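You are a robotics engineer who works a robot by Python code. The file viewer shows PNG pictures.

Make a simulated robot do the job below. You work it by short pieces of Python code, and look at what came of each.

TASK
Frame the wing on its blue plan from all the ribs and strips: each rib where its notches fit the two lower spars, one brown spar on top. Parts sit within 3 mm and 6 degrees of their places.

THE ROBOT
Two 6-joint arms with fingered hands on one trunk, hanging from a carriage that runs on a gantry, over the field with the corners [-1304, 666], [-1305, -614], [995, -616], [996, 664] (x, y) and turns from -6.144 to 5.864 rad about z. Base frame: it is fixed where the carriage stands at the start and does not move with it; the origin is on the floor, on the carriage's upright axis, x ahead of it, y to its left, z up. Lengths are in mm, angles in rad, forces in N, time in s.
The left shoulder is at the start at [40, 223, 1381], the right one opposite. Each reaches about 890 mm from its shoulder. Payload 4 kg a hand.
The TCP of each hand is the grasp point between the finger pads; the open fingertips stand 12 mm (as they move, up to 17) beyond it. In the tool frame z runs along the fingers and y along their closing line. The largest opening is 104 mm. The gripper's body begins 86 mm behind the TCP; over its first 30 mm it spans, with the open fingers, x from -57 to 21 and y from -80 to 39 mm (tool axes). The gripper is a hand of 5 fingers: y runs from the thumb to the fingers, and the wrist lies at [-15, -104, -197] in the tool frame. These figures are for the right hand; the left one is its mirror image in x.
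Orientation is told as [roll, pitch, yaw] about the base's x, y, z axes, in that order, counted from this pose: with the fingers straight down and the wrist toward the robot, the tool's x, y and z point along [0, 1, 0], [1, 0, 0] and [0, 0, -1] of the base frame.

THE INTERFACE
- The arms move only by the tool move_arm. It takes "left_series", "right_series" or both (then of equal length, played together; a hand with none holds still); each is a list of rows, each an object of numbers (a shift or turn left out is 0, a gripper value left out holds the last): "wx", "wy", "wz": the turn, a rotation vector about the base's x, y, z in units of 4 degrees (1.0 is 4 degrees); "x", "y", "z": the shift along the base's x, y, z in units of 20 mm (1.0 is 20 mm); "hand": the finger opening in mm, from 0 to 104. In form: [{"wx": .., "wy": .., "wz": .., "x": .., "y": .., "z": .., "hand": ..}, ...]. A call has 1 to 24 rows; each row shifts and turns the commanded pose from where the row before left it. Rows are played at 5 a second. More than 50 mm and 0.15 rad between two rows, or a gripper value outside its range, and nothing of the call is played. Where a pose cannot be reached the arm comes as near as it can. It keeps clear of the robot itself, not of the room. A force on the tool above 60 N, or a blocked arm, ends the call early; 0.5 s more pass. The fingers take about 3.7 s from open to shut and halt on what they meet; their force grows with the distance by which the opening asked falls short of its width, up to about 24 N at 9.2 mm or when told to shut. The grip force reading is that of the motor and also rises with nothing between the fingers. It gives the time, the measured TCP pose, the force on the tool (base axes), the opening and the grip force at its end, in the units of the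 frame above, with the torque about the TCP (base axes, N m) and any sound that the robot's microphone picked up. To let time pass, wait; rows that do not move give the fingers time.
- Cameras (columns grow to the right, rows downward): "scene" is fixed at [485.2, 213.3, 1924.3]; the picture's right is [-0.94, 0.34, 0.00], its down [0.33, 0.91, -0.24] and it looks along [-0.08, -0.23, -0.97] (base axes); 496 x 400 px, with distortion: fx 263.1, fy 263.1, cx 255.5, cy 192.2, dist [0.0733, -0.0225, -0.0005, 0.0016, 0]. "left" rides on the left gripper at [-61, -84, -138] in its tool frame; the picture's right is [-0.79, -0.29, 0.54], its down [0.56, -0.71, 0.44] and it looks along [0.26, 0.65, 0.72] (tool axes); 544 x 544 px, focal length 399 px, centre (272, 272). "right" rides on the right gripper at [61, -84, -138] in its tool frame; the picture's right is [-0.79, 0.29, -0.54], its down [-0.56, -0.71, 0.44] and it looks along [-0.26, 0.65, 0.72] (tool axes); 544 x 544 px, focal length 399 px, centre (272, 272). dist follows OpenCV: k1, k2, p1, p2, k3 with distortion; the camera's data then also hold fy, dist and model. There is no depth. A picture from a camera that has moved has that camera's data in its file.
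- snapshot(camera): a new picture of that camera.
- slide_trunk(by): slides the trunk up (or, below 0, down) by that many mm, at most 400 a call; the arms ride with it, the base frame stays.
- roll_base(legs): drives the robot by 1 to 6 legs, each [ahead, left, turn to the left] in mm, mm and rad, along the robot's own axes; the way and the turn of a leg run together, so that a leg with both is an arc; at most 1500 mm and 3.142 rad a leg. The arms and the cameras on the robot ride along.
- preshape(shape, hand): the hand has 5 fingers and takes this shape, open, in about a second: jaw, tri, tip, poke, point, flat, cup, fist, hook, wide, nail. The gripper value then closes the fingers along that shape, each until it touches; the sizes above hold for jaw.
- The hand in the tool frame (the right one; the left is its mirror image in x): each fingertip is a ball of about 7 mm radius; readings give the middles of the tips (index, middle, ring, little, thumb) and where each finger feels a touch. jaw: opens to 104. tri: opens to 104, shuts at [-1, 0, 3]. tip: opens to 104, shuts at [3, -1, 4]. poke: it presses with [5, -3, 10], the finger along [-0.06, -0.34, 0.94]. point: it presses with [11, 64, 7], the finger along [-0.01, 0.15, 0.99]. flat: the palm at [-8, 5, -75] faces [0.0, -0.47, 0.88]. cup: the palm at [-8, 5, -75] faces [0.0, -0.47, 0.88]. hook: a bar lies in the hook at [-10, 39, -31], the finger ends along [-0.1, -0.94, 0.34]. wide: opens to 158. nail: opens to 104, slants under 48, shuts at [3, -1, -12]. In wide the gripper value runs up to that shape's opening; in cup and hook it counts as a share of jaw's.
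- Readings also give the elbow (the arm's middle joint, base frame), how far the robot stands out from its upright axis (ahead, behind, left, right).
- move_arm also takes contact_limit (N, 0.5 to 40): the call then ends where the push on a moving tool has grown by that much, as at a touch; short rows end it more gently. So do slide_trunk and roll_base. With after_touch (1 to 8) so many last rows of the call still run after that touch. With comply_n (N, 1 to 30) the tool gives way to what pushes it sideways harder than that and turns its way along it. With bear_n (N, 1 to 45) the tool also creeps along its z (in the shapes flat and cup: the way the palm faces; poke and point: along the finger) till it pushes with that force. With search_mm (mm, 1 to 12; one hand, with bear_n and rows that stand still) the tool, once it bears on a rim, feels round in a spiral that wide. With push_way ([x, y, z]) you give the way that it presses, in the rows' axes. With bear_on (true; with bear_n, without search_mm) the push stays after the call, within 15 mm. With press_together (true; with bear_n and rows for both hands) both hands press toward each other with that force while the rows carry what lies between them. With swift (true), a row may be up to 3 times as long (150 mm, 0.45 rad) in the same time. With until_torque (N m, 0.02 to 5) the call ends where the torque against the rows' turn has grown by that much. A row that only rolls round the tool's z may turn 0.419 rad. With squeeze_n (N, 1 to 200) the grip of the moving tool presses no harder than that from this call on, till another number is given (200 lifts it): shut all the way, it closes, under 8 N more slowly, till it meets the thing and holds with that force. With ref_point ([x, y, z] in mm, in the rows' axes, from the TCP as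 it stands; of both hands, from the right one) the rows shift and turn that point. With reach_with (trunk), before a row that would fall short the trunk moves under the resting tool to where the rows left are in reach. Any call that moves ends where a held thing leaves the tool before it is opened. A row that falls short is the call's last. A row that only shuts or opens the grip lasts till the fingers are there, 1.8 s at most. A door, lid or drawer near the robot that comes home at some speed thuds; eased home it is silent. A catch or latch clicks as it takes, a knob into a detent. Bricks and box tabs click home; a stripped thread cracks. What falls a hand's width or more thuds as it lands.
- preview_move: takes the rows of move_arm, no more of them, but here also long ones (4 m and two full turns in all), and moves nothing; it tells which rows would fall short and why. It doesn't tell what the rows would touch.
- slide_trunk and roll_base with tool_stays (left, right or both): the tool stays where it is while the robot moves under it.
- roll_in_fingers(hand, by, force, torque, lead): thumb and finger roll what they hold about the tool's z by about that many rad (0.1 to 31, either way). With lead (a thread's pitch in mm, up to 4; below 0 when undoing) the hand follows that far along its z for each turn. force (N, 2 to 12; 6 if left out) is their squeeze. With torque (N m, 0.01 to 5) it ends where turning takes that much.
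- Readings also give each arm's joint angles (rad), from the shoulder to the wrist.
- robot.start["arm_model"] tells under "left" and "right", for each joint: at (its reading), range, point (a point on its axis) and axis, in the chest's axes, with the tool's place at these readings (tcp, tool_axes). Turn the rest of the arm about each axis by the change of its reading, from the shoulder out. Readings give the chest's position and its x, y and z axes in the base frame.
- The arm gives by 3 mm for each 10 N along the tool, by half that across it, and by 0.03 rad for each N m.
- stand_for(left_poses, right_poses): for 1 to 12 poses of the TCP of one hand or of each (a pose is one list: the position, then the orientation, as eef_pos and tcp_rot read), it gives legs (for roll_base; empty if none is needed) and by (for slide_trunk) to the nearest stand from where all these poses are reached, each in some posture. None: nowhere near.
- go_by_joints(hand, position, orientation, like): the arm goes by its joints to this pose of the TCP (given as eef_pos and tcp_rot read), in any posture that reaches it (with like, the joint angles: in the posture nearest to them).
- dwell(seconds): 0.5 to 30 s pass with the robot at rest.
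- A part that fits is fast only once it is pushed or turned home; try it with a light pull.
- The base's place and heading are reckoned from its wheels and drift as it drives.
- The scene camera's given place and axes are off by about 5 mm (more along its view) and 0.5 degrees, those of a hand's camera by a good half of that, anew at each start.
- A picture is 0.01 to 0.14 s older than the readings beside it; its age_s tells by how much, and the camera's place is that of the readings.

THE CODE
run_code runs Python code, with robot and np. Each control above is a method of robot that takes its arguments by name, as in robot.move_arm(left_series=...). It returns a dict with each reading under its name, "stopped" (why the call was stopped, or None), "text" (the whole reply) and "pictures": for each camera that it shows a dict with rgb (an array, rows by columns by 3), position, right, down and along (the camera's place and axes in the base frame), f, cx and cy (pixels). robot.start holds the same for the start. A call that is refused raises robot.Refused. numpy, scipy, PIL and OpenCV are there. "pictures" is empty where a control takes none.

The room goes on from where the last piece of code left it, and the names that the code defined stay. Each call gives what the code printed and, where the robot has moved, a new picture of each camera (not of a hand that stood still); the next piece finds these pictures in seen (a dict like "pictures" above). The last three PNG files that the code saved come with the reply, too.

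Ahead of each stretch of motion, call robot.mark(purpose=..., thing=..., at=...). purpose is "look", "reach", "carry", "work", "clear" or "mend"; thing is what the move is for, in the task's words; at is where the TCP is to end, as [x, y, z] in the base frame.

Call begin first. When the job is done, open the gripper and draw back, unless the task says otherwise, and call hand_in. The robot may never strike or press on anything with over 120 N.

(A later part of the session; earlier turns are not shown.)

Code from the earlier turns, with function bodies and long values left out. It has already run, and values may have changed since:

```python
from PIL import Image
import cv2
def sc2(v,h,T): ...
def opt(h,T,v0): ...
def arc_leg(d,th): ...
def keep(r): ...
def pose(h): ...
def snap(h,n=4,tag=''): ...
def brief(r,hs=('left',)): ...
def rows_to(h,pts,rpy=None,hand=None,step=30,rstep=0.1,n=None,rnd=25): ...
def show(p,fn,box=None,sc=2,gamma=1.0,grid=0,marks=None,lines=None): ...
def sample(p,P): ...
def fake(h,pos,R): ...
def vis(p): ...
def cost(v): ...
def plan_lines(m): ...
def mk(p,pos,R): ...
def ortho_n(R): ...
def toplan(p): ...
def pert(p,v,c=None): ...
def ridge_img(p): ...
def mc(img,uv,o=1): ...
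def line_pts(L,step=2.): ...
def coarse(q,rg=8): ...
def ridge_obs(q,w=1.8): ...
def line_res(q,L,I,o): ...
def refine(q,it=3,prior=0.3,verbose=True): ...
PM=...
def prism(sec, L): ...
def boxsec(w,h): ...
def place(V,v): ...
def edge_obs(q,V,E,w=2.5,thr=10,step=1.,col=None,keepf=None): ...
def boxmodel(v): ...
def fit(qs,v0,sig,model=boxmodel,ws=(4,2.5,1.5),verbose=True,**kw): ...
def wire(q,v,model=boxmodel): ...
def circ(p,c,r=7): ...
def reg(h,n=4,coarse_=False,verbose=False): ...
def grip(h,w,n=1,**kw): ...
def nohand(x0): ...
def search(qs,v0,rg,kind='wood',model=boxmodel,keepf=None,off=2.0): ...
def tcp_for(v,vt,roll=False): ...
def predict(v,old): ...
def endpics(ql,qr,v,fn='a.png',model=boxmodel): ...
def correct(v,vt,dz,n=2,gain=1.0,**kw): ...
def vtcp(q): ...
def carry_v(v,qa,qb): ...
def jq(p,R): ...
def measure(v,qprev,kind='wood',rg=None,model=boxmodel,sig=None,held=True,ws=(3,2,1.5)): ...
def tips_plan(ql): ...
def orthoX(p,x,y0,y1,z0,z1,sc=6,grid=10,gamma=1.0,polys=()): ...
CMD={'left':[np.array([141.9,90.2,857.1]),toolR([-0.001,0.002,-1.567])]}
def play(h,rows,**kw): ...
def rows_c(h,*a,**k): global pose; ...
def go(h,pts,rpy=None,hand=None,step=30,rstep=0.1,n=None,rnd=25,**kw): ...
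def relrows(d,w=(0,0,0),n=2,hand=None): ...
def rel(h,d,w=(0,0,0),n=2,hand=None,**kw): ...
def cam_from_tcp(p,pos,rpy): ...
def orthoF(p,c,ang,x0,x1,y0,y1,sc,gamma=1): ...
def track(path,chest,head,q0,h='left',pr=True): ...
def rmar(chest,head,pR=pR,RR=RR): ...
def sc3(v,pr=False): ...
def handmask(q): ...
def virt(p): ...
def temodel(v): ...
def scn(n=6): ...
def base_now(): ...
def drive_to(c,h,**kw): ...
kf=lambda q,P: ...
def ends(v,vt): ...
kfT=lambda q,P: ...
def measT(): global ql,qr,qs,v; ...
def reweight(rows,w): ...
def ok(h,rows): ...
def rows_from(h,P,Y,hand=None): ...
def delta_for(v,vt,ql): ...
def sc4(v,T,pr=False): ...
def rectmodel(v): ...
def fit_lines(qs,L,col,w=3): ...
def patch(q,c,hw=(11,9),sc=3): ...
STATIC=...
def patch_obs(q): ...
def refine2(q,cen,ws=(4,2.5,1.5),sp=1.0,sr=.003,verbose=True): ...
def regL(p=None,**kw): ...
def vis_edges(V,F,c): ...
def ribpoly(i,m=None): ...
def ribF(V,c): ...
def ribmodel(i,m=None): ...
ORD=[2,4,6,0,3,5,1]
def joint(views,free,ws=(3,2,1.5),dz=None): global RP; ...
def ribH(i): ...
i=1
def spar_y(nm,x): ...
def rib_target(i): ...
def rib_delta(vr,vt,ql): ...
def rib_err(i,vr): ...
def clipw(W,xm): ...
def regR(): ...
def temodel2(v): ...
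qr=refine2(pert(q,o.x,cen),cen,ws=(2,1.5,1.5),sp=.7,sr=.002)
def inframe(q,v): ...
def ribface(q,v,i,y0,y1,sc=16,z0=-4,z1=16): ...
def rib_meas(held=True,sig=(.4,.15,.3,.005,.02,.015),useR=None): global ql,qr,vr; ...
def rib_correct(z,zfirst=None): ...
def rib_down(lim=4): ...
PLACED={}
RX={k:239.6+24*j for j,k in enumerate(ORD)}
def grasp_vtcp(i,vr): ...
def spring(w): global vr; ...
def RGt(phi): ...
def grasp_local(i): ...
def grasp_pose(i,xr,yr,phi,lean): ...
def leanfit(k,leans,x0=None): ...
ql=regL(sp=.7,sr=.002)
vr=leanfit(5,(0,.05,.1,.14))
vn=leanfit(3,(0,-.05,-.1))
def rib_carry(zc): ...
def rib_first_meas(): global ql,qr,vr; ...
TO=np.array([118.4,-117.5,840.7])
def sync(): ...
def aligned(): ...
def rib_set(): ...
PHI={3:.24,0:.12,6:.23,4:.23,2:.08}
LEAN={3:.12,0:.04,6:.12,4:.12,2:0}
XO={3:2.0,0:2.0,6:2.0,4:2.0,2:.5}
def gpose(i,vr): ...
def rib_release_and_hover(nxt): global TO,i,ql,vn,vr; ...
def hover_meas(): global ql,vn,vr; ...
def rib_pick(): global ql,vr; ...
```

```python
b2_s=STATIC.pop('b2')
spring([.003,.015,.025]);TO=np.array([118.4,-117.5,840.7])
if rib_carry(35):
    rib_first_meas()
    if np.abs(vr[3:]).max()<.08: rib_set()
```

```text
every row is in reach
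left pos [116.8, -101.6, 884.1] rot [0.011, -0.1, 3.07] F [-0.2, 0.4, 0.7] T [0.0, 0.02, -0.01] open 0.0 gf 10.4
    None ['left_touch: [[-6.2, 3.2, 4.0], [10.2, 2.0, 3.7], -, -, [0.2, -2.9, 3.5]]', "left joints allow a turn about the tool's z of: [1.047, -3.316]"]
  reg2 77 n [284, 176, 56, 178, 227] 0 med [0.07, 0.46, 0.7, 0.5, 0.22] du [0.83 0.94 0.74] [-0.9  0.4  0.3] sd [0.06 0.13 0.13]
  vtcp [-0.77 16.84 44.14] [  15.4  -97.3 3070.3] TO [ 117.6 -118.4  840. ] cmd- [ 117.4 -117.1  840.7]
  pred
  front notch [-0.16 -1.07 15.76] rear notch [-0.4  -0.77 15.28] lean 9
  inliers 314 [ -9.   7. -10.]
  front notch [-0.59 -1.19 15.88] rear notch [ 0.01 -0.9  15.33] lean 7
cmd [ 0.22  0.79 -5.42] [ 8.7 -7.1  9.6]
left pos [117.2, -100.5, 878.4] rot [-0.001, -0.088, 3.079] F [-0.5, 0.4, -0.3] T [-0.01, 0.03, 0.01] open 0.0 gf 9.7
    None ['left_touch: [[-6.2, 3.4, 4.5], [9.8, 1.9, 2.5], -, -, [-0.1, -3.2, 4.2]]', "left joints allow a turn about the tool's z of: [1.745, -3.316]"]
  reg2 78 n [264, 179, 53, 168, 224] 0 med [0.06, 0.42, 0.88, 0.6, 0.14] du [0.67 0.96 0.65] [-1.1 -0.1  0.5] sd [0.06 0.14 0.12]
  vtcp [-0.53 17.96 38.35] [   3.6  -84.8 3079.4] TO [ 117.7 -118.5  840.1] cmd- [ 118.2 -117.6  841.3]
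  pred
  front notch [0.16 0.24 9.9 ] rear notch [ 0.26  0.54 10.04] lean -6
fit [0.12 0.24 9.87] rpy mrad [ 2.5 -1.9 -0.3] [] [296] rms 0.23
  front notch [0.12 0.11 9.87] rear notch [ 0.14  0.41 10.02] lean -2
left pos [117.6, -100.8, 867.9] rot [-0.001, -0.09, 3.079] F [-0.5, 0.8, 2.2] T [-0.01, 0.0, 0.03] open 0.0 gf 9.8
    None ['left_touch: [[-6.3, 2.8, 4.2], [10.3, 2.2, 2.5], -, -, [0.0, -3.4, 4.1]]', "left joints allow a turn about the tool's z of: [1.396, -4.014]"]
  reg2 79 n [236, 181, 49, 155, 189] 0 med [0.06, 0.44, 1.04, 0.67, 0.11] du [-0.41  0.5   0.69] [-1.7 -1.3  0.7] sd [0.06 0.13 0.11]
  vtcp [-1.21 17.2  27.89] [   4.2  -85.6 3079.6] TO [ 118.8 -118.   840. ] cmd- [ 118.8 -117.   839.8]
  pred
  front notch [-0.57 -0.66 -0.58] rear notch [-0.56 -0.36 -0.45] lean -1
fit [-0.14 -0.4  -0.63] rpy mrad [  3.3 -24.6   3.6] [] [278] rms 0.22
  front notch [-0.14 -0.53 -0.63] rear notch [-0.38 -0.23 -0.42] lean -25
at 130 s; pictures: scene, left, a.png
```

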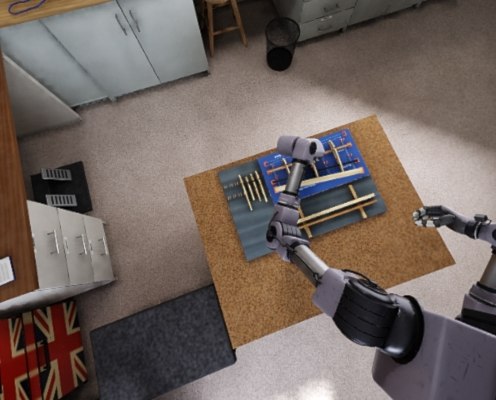

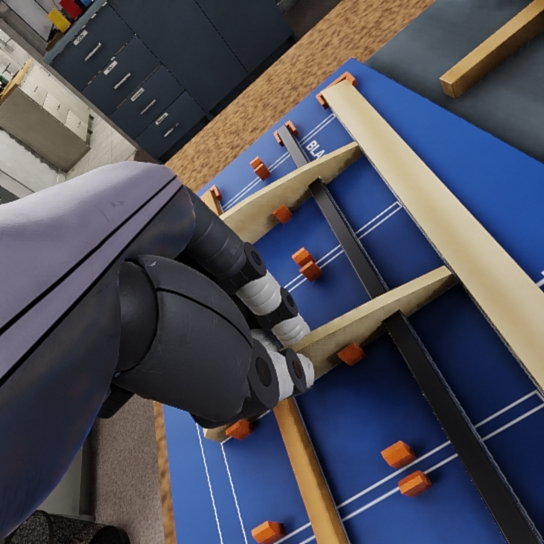

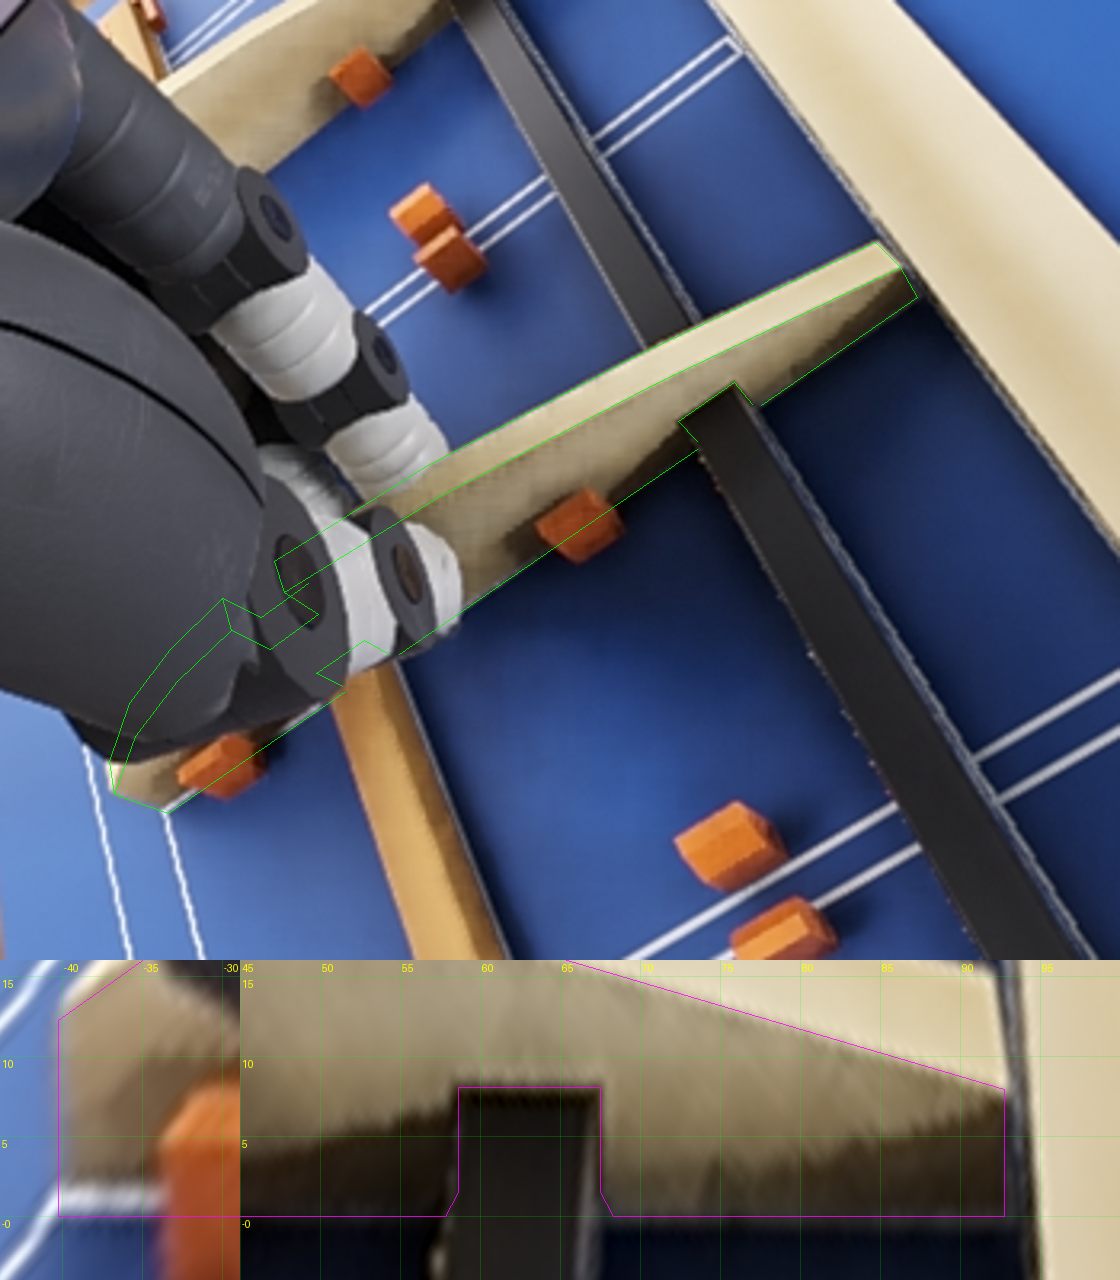

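```python
def fetch(k,sp):
    global TO
    if rib_release_and_hover(k) and np.abs(vr[:2]-[RX[i],17.3]).max()<1.6 and rib_pick():
        spring(sp);TO=np.array([118.2,-117.9,840.4])
        if rib_carry(39): rib_first_meas();return True
if fetch(0,[.006,.015,.025]) and np.abs(vr[3:]).max()<.08: rib_set()
```

```text
left pos [116.4, -100.8, 866.2] rot [-0.001, -0.088, 3.079] F [-0.3, 0.1, 0.0] T [0.0, -0.03, 0.04] open 11.2 gf 0.0
    None ['left_mean force: [0.16, 0.04, 1.51]', 'right_mean force: [-0.11, 0.28, 0.27]', "left joints allow a turn about the tool's z of: [1.396, -4.014]"]
every row is in reach
left pos [429.2, -80.1, 881.1] rot [0.006, -0.124, 3.092] F [0.0, 0.9, 0.1] T [0.02, -0.01, -0.03] open 8.8 gf 0.0
    None ["left joints allow a turn about the tool's z of: [1.222, -0.175]"]
  reg2 80 n [68, 357, 102, 187, 461] 4 med [0.18, 0.37, 0.53, 0.33, 0.07] du [ 0.24  0.38 -0.43] [-0.2  0.5 -2.1] sd [0.47 0.21 0.4 ]
  vtcp [310.94  37.78  40.27] [   9.7 -121.4 3089.9] TO [ 118.3 -117.9  840.8] cmd- [ 120.5 -118.5  842. ]
  rib 1 392 [311.66  17.07 -13.64] [ 2.  5. -2.]
  rib 7 232 [287.19  17.53 -13.66] [-1.  9. -6.]
to grasp [ -0.027  -1.4   -24.043]
left pos [433.4, -81.1, 857.2] rot [0.006, -0.122, 3.092] F [0.1, 0.6, -0.8] T [0.02, 0.0, 0.0] open 8.8 gf 0.1
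    None ["left joints allow a turn about the tool's z of: [1.222, -0.349]"]
left pos [431.6, -82.5, 857.6] rot [0.006, -0.122, 3.092] F [-0.6, 0.1, -0.7] T [-0.02, 0.0, -0.01] open 1.7 gf 9.7
    None ['left_touch: [[-5.4, 3.5, 3.7], [10.6, 2.0, 3.6], -, -, [-0.7, -3.3, 4.0]]', "left joints allow a turn about the tool's z of: [1.222, -0.349]"]
  reg2 81 n [55, 344, 101, 152, 461] 4 med [0.18, 0.55, 0.54, 0.37, 0.13] du [ 0.13  0.4  -0.32] [-0.8  0.5 -1.6] sd [0.49 0.2  0.37]
  vtcp [313.23  35.4   16.88] [  10.3 -119.4 3090.3] TO [ 118.4 -117.9  840.7] cmd- [ 118.6 -117.5  841.3]
to grasp [-2.319  0.979 -0.647]
  rib 1 357 [311.12  17.05 -13.61] [  2. 113.  -3.]
every row is in reach
left pos [-49.3, -98.5, 886.7] rot [0.001, 0.009, 3.074] F [-0.1, 0.1, -0.3] T [0.01, 0.04, -0.01] open 2.0 gf 10.6
    None ['left_touch: [[-5.8, 2.9, 4.5], [10.0, 1.7, 2.9], -, -, [-0.6, -3.4, 2.4]]', "left joints allow a turn about the tool's z of: [0.524, -2.618]"]
  reg2 82 n [100, 83, 36, 72, 10] 1 med [0.01, 0.24, 0.23, 0.35, 0.08] du [ 0.44 -0.82 -0.32] [-1.2  0.7 -0.2] sd [0.17 0.14 0.19]
  vtcp [-167.06   18.58   45.98] [   5.8   11.4 3073.8] TO [ 117.8 -117.1  840.7] cmd- [ 119.2 -117.9  841.3]
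  pred
  front notch [-0.35  0.43 15.46] rear notch [-0.81  0.55 15.71] lean -3
  reg2 83 n [69, 103, 172, 153, 257] 0 med [0.06, 1.26, 0.24, 0.36, 0.27] du [ 0.03  0.16 -0.19] [-0.   0.2  0.1] sd [0.23 0.23 0.18]
  inliers 317 [ -8. -75.   3.]
  front notch [ 1.33  0.02 15.83] rear notch [ 1.15  0.14 15.19] lean -75
cmd [ 1.01 -0.32 -5.21] [ 8.3 75.4 -2.7]
left pos [-47.3, -99.8, 881.0] rot [0.005, -0.066, 3.074] F [0.6, 0.8, 0.2] T [-0.01, 0.03, -0.01] open 2.0 gf 9.6
    None ['left_touch: [[-6.6, 3.3, 4.2], [9.9, 2.5, 2.6], -, -, [-0.3, -2.8, 3.2]]', "left joints allow a turn about the tool's z of: [0.524, -2.793]"]
  reg2 84 n [90, 83, 30, 41, 10] 1 med [0.02, 0.33, 0.2, 0.4, 0.16] du [-0.08 -0.32  0.18] [0.1 1.3 0.2] sd [0.17 0.13 0.19]
  vtcp [-165.58   17.78   40.78] [   8.5  -64.3 3074.2] TO [ 118.3 -117.6  840.2] cmd- [ 118.3 -117.   841.1]
  pred
  front notch [ 0.53 -0.71 10.42] rear notch [ 0.27 -0.59  9.98] lean 0
  reg2 85 n [69, 106, 172, 145, 257] 0 med [0.07, 1.26, 0.22, 0.37, 0.28] du [ 0.01  0.08 -0.11] [0.  0.1 0.1] sd [0.23 0.23 0.18]
fit [-163.59   -0.89   10.42] rpy mrad [ -5.5 -26.3   8.1] [] [365, 349] rms 0.32
  front notch [ 1.41 -0.67 10.42] rear notch [ 0.8  -0.55 10.  ] lean -26
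at 144 s; pictures: scene, left, c.png, b.png, a.png
```

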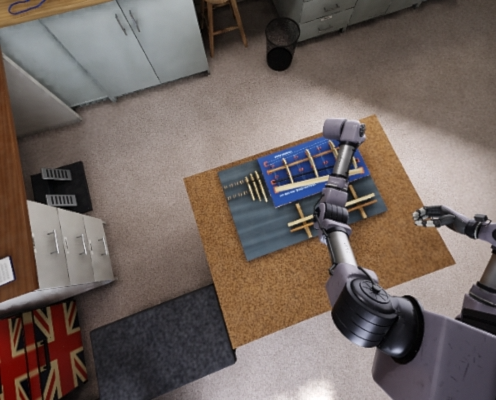

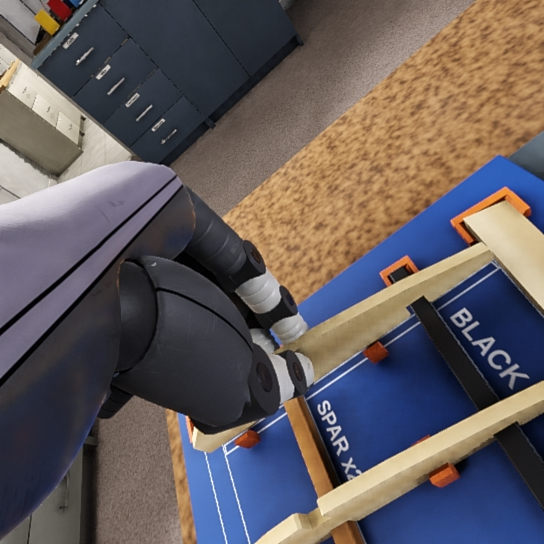

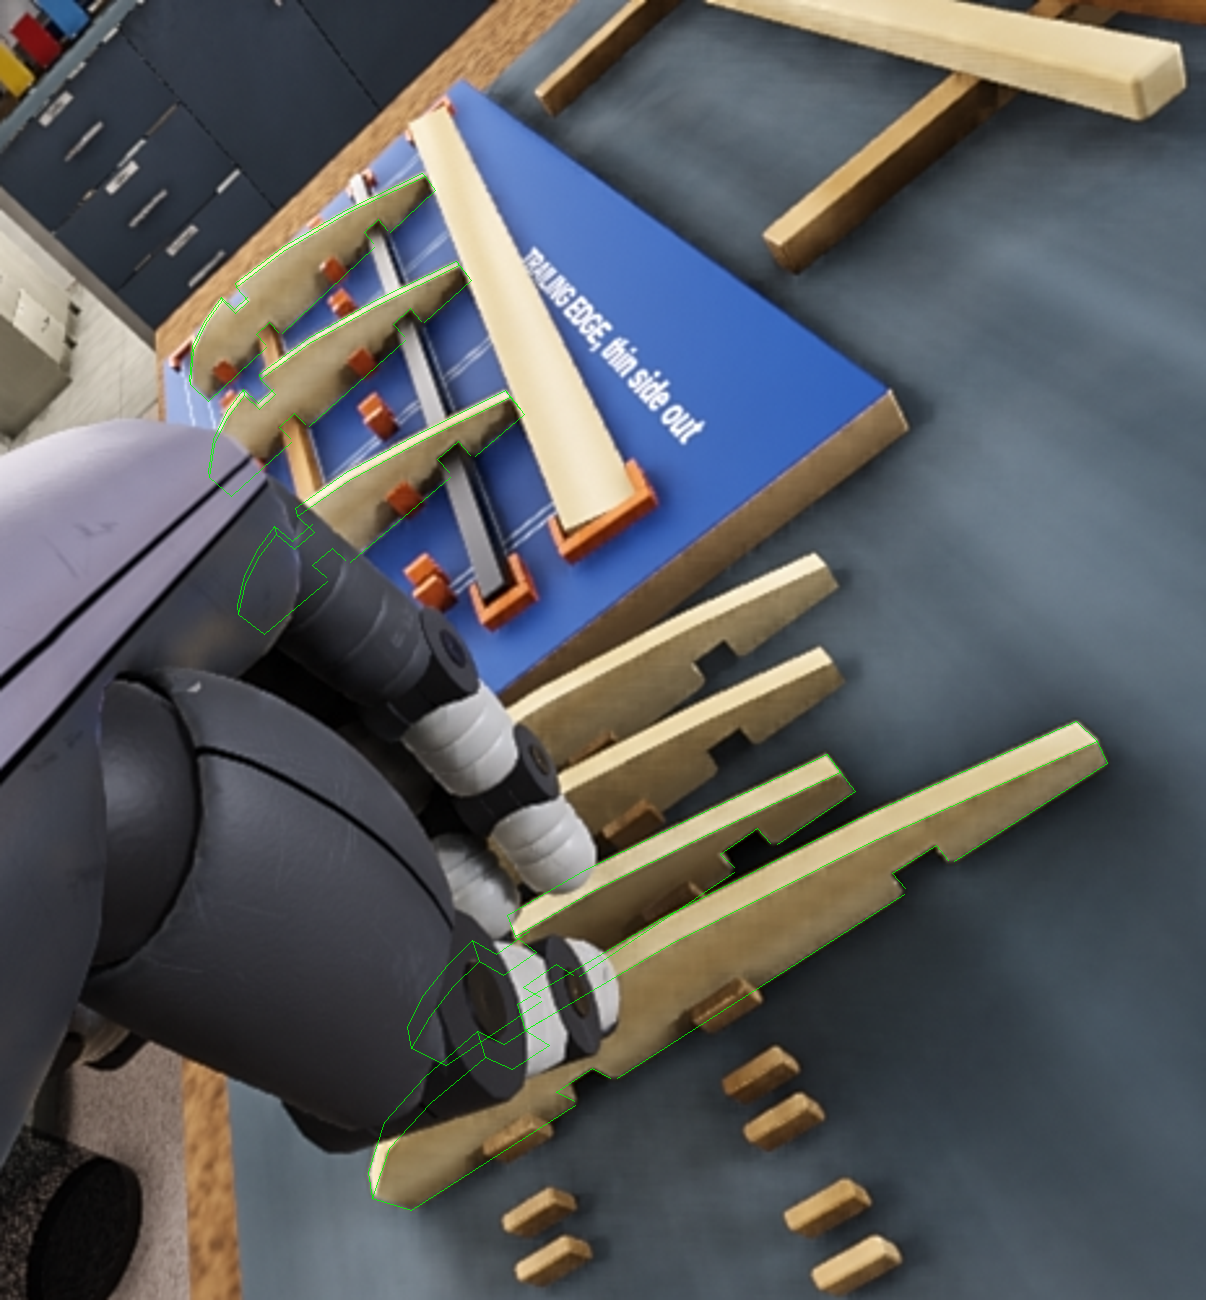

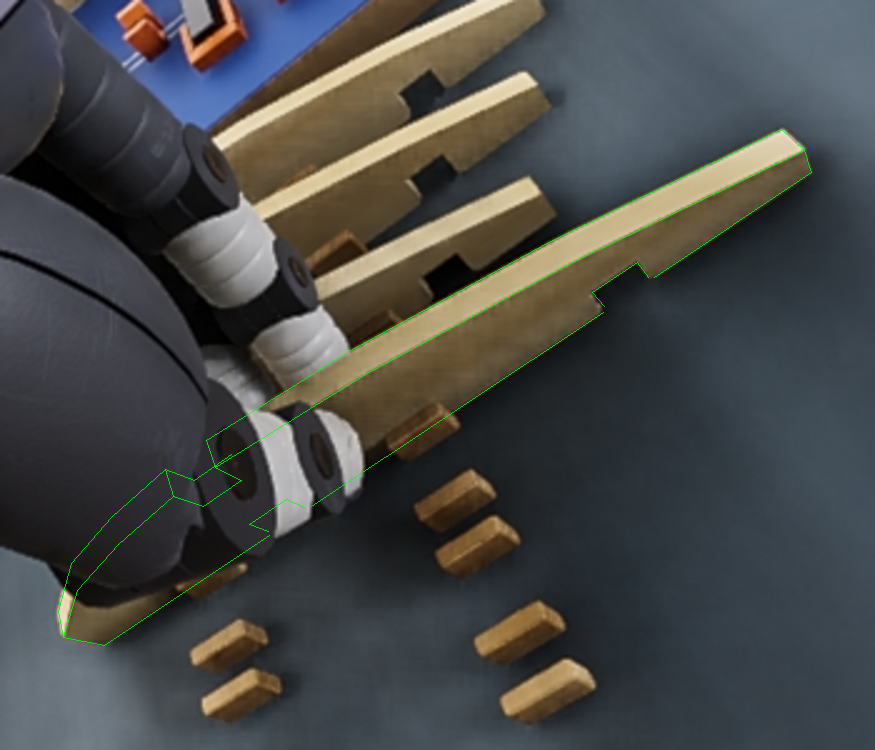

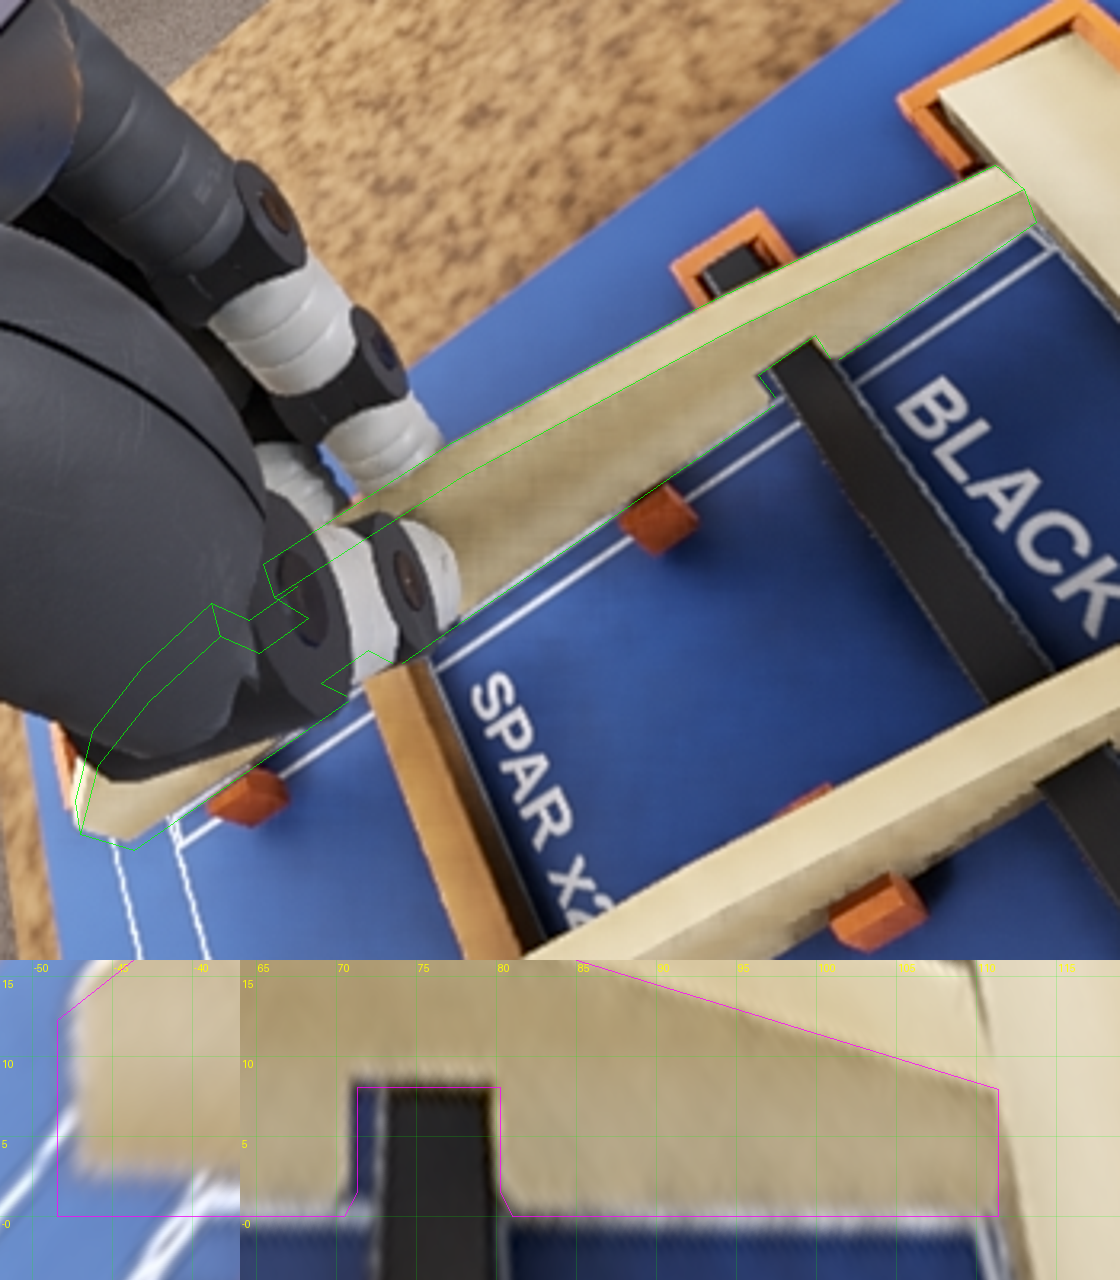

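```python
def rib_refit(v0,starts=((0,0),(.05,0),(-.05,0),(0,.02),(0,-.02),(.05,-.02))):
    global vr
    gl=grasp_local(i);c=place(gl[None],v0)[0];yt=PM['t0']+PM['ts']*55*(i-3)-3.5
    V0=ribmodel(i)(np.zeros(6))[0]-gl;md=lambda v:(place(V0,v),ribF)
    # paint out the white plan lines
    a=ql['rgb'];k=np.ones((7,7),np.uint8);op=np.stack([cv2.morphologyEx(np.ascontiguousarray(a[...,c_]),cv2.MORPH_OPEN,k) for c_ in range(3)],-1)
    wv=np.clip((a[...,2]-a[...,0]+8)/12,0,1)[...,None];q2=dict(ql,rgb=(a*(1-wv)+wv*np.minimum(a,[60,80,150])).astype(np.float32))
    kf=lambda q,P:(P[:,1]<yt);best=None
    for dl,dy in starts:
        vv=fit([q2],np.r_[c,v0[3:]+[0,dl,dy]],(.5,.15,.3,.005,.04,.03),md,ws=(4,2.5,1.5),thr=6,step=.7,keepf=kf,verbose=False)
        V,F=md(vv);E=np.array(vis_edges(V,F,ql['position'])[0]);I,o=edge_obs(q2,V,E,1.5,thr=6,step=.7);n=(np.abs(line_res(ql,V[E],I,o))<.5).sum()
        if best is None or n>best[0]+5: best=(n,vv)
    vv=best[1];vr=np.r_[place(-gl[None],vv)[0],vv[3:]];print('  inliers',best[0],(vr[3:]*1000).round());rib_err(i,vr)
    show(ql,'a.png',(170,190,520,490),sc=3.2,gamma=.8,lines=wire(ql,vr,ribmodel(i)))
    Image.fromarray(np.vstack([np.array(Image.open('a.png')),np.hstack([ribface(ql,vr,i,-52+2.7*i,-37+2.7*i)[:,:240],ribface(ql,vr,i,round(yt)-45,round(yt)+10)])])).save('a.png')
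_hm2=handmask
def handmask(q):
    if q['cam']=='left' and q.get('tips') is not None and q['tips'][0][2]>0 and q['tips'][0][1]<9:
        m=np.zeros((544,544),np.uint8)
        cv2.fillPoly(m,[np.array([(0,195),(40,178),(130,153),(180,160),(250,210),(312,300),(312,345),(322,385),(305,412),(255,432),(205,434),(135,412),(105,440),(62,490),(10,544),(0,544)],np.int32)],1);return m
    return _hm2(q)
rib_refit(vr)
```

```text
inliers 370 [-7. -5. -1.]
  front notch [ 0.48 -0.85 10.8 ] rear notch [ 0.59 -0.73 10.27] lean -5
at 144 s; pictures: a.png
```

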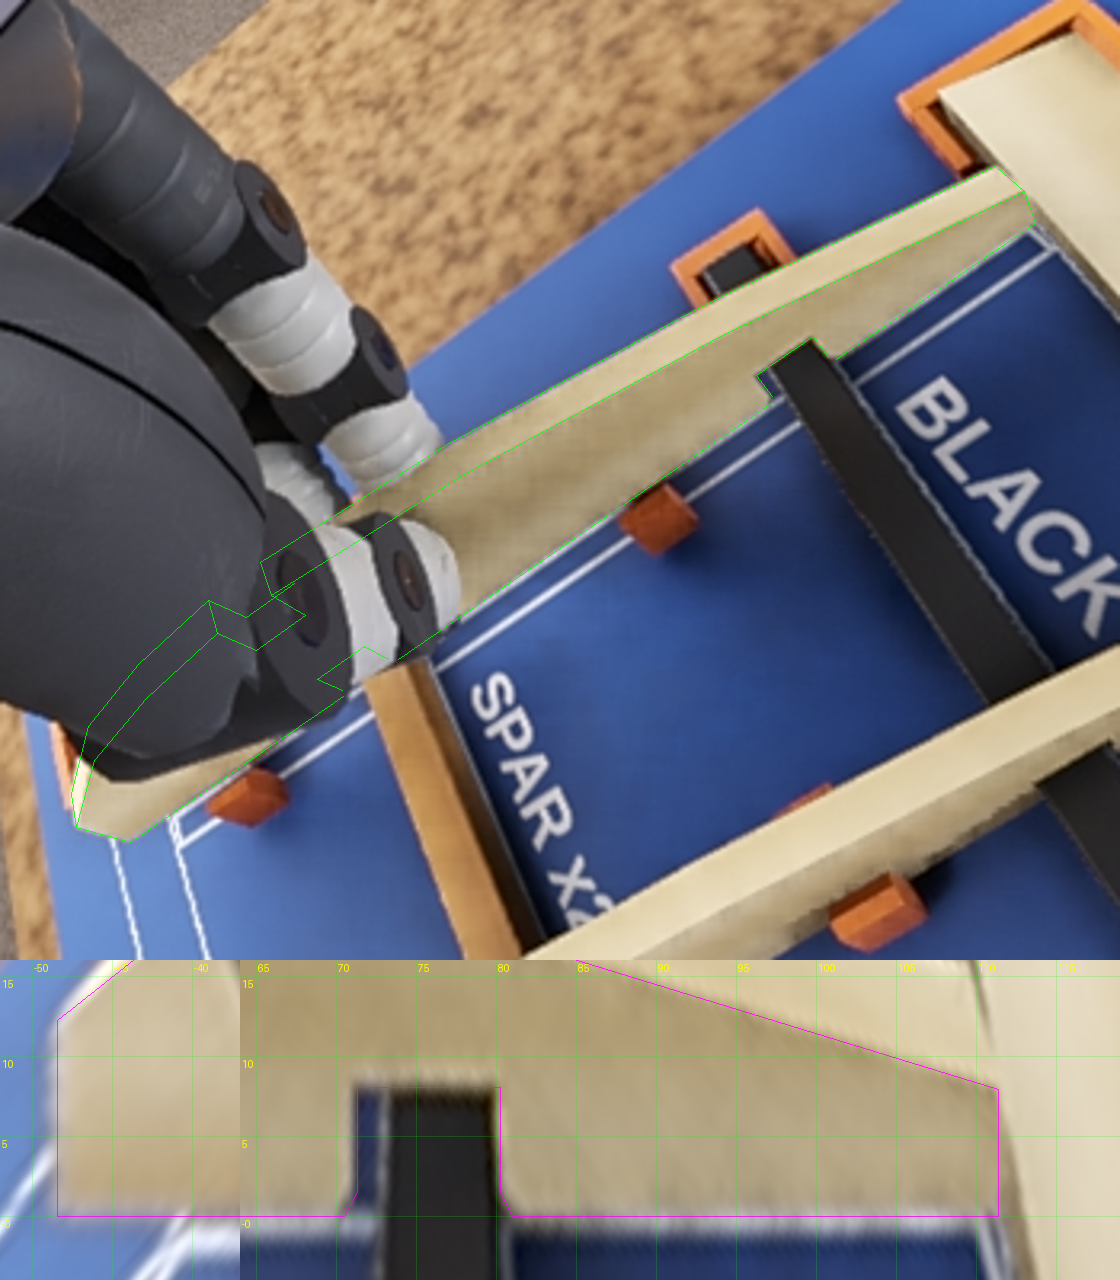

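```python
r=rib_down();print(r['stopped'],r['left_force'] if 'left_force' in r else '')
q=regL(); vr=carry_v(vr,ql,q); ql=q; rib_err(i,vr); rib_refit(vr)
```

```text
left pos [-49.5, -99.4, 869.9] rot [0.005, -0.066, 3.074] F [0.5, 1.2, 3.1] T [0.01, -0.01, 0.02] open 1.9 gf 10.2
    None ['left_touch: [[-6.2, 3.8, 3.3], [10.3, 1.8, 2.6], -, -, [0.3, -3.1, 2.7]]', "left joints allow a turn about the tool's z of: [0.524, -2.793]"]
None 
  reg2 86 n [48, 95, 38, 20, 15] 1 med [0.09, 0.56, 0.17, 0.38, 0.29] du [ 1.53 -0.56  0.35] [-0.5  0.9 -0.5] sd [0.26 0.15 0.19]
  vtcp [-166.17   17.94   29.85] [   9.   -63.8 3073.5] TO [ 116.7 -117.3  840.1] cmd- [ 118.5 -116.5  839.3]
  front notch [-0.11 -0.7  -0.12] rear notch [ 0.05 -0.58 -0.69] lean -5
  inliers 380 [ 1. -9. -1.]
  front notch [-0.1  -0.29 -0.11] rear notch [-0.05 -0.17 -0.01] lean -9
at 146 s; pictures: scene, left, a.png
```

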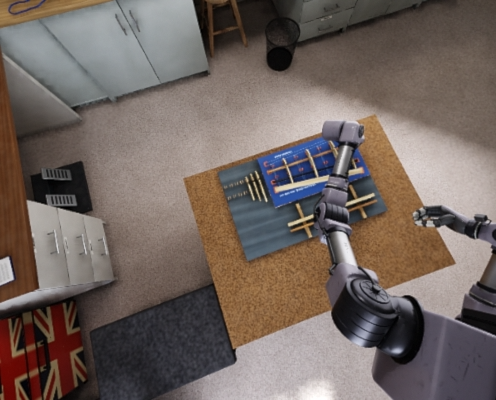

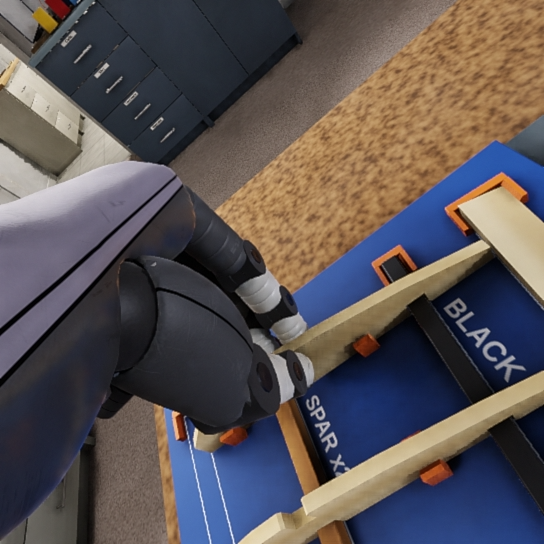

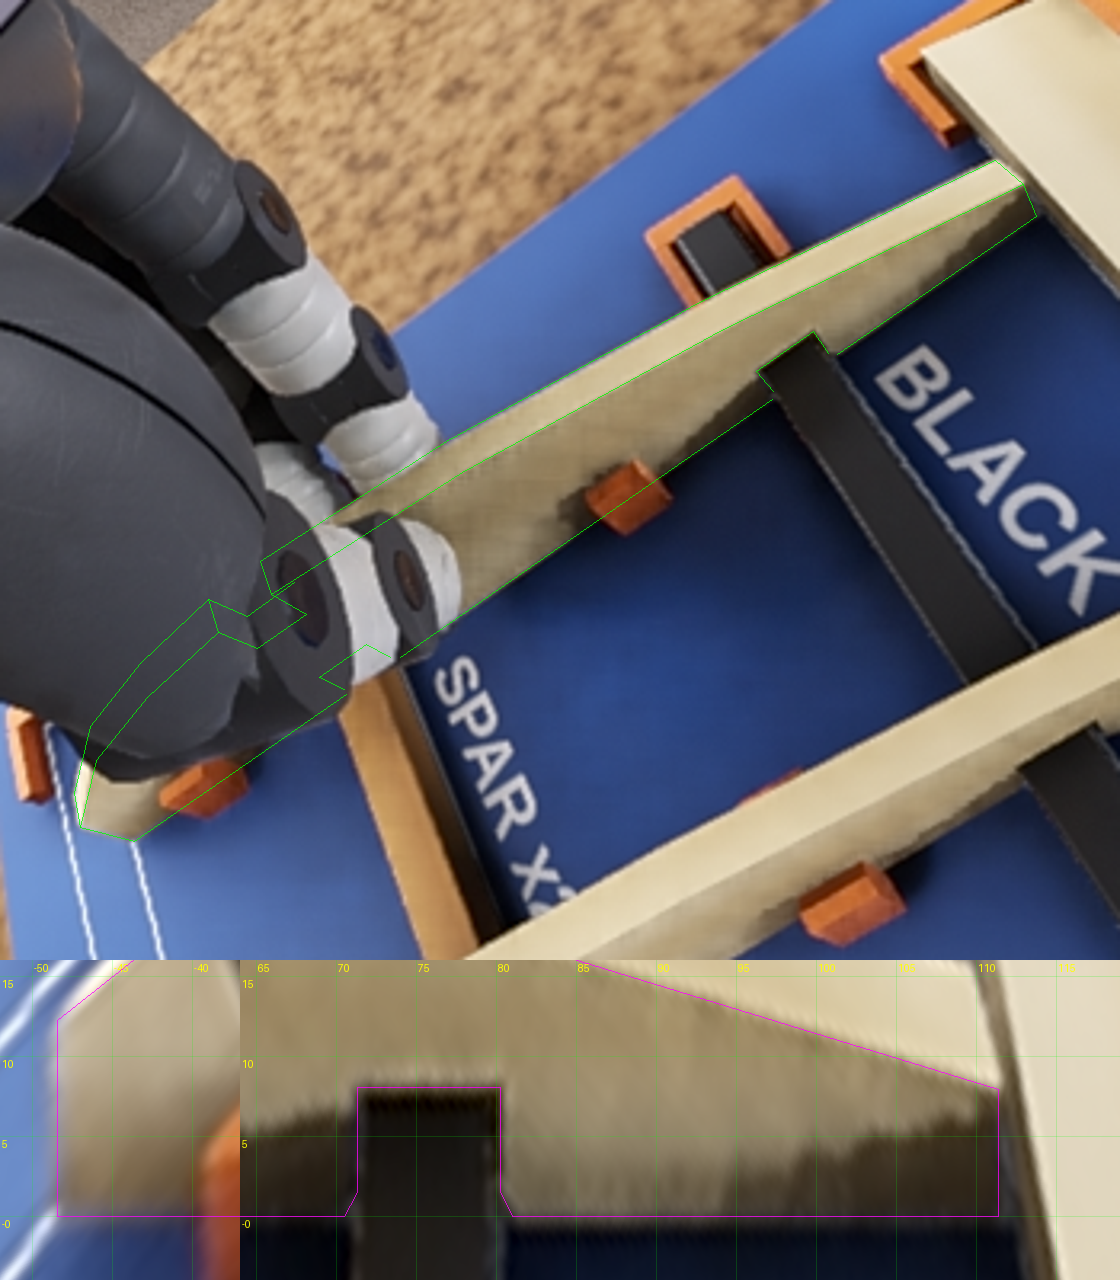

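```python
print(PHI,LEAN,XO,RX)
print(fetch(6,[.003,.015,.025]))
```

```text
{3: 0.24, 0: 0.12, 6: 0.23, 4: 0.23, 2: 0.08} {3: 0.12, 0: 0.04, 6: 0.12, 4: 0.12, 2: 0} {3: 2.0, 0: 2.0, 6: 2.0, 4: 2.0, 2: 0.5} {2: 239.6, 4: 263.6, 6: 287.6, 0: 311.6, 3: 335.6, 5: 359.6, 1: 383.6}
left pos [-48.8, -98.9, 867.9] rot [0.005, -0.066, 3.074] F [0.1, -0.7, -0.3] T [0.02, -0.02, 0.0] open 12.2 gf 0.0
    None ['left_mean force: [-0.03, 0.03, 1.26]', 'right_mean force: [0.12, 0.07, 0.08]', "left joints allow a turn about the tool's z of: [0.524, -2.793]"]
every row is in reach
left pos [409.6, -84.6, 877.5] rot [0.009, -0.229, 3.09] F [-0.4, 0.0, -0.8] T [0.0, 0.02, 0.0] open 9.0 gf 0.0
    None ["left joints allow a turn about the tool's z of: [1.222, -0.349]"]
  reg2 87 n [35, 307, 65, 165, 462] 4 med [0.12, 0.42, 0.66, 0.35, 0.17] du [-0.08  0.04 -0.51] [ 0.4 -0.2 -0.6] sd [0.5 0.2 0.4]
  vtcp [291.02  32.94  36.59] [  12.1 -225.8 3089.6] TO [ 118.6 -117.5  840.9] cmd- [ 117.9 -117.4  840.7]
  rib 7 259 [287.57  17.39 -13.7 ] [-0. -3. -2.]
  rib 5 302 [263.84  17.41 -13.64] [ 0. -0.  0.]
to grasp [ -2.756  -0.04  -25.293]
left pos [408.9, -85.7, 852.3] rot [0.009, -0.231, 3.092] F [0.5, -0.1, -0.5] T [-0.03, 0.07, -0.05] open 9.0 gf 0.0
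    None ['left_touch: [-, [11.0, 26.1, 2.2], -, -, -]', "left joints allow a turn about the tool's z of: [1.396, -0.524]"]
left pos [407.6, -85.6, 852.3] rot [0.01, -0.231, 3.09] F [-0.4, 0.4, 3.3] T [-0.03, 0.02, -0.03] open 0.9 gf 10.3
    None ['left_touch: [[-6.1, 2.1, 3.6], [9.8, 23.1, 2.3], -, -, [0.0, -2.9, 3.7]]', "left joints allow a turn about the tool's z of: [1.396, -0.524]"]
  reg2 88 n [10, 276, 33, 150, 462] 4 med [0.08, 0.56, 0.64, 0.35, 0.14] du [ 0.06  0.27 -0.93] [ 0.4 -1.1 -0.6] sd [0.53 0.18 0.37]
  vtcp [289.16  32.17  10.97] [  13.1 -227.  3089.5] TO [ 118.4 -117.8  841.3] cmd- [ 117.4 -116.7  841. ]
to grasp [-0.891  0.731  0.321]
  rib 7 215 [286.83  17.21 -13.73] [ -0. 116.  -1.]
every row is in reach
left pos [280.8, -102.6, 880.8] rot [0.006, -0.104, 3.073] F [-0.6, 0.5, -0.2] T [-0.01, 0.01, 0.01] open 2.3 gf 10.1
    None ['left_touch: [[-6.2, 2.8, 3.2], [10.3, 1.7, 3.2], -, -, [0.7, -3.9, 3.6]]', "left joints allow a turn about the tool's z of: [1.047, -3.142]"]
  reg2 89 n [90, 279, 76, 117, 459] 4 med [0.08, 0.41, 0.25, 0.37, 0.39] du [ 1.07 -0.04 -0.3 ] [-0.9  0.2 -1.6] sd [0.2  0.14 0.28]
  vtcp [163.67  15.26  40.1 ] [  10.4 -101.2 3071.3] TO [ 117.1 -117.9  840.7] cmd- [ 118.  -116.8  841.2]
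  pred
  front notch [-0.72 -0.28 15.36] rear notch [-0.99  0.19 15.16] lean 6
  inliers 239 [ -4. -12. -11.]
  front notch [-0.42 -0.31 15.33] rear notch [ 0.11  0.17 15.12] lean -12
True
at 158 s; pictures: scene, left, c.png, b.png, a.png
```

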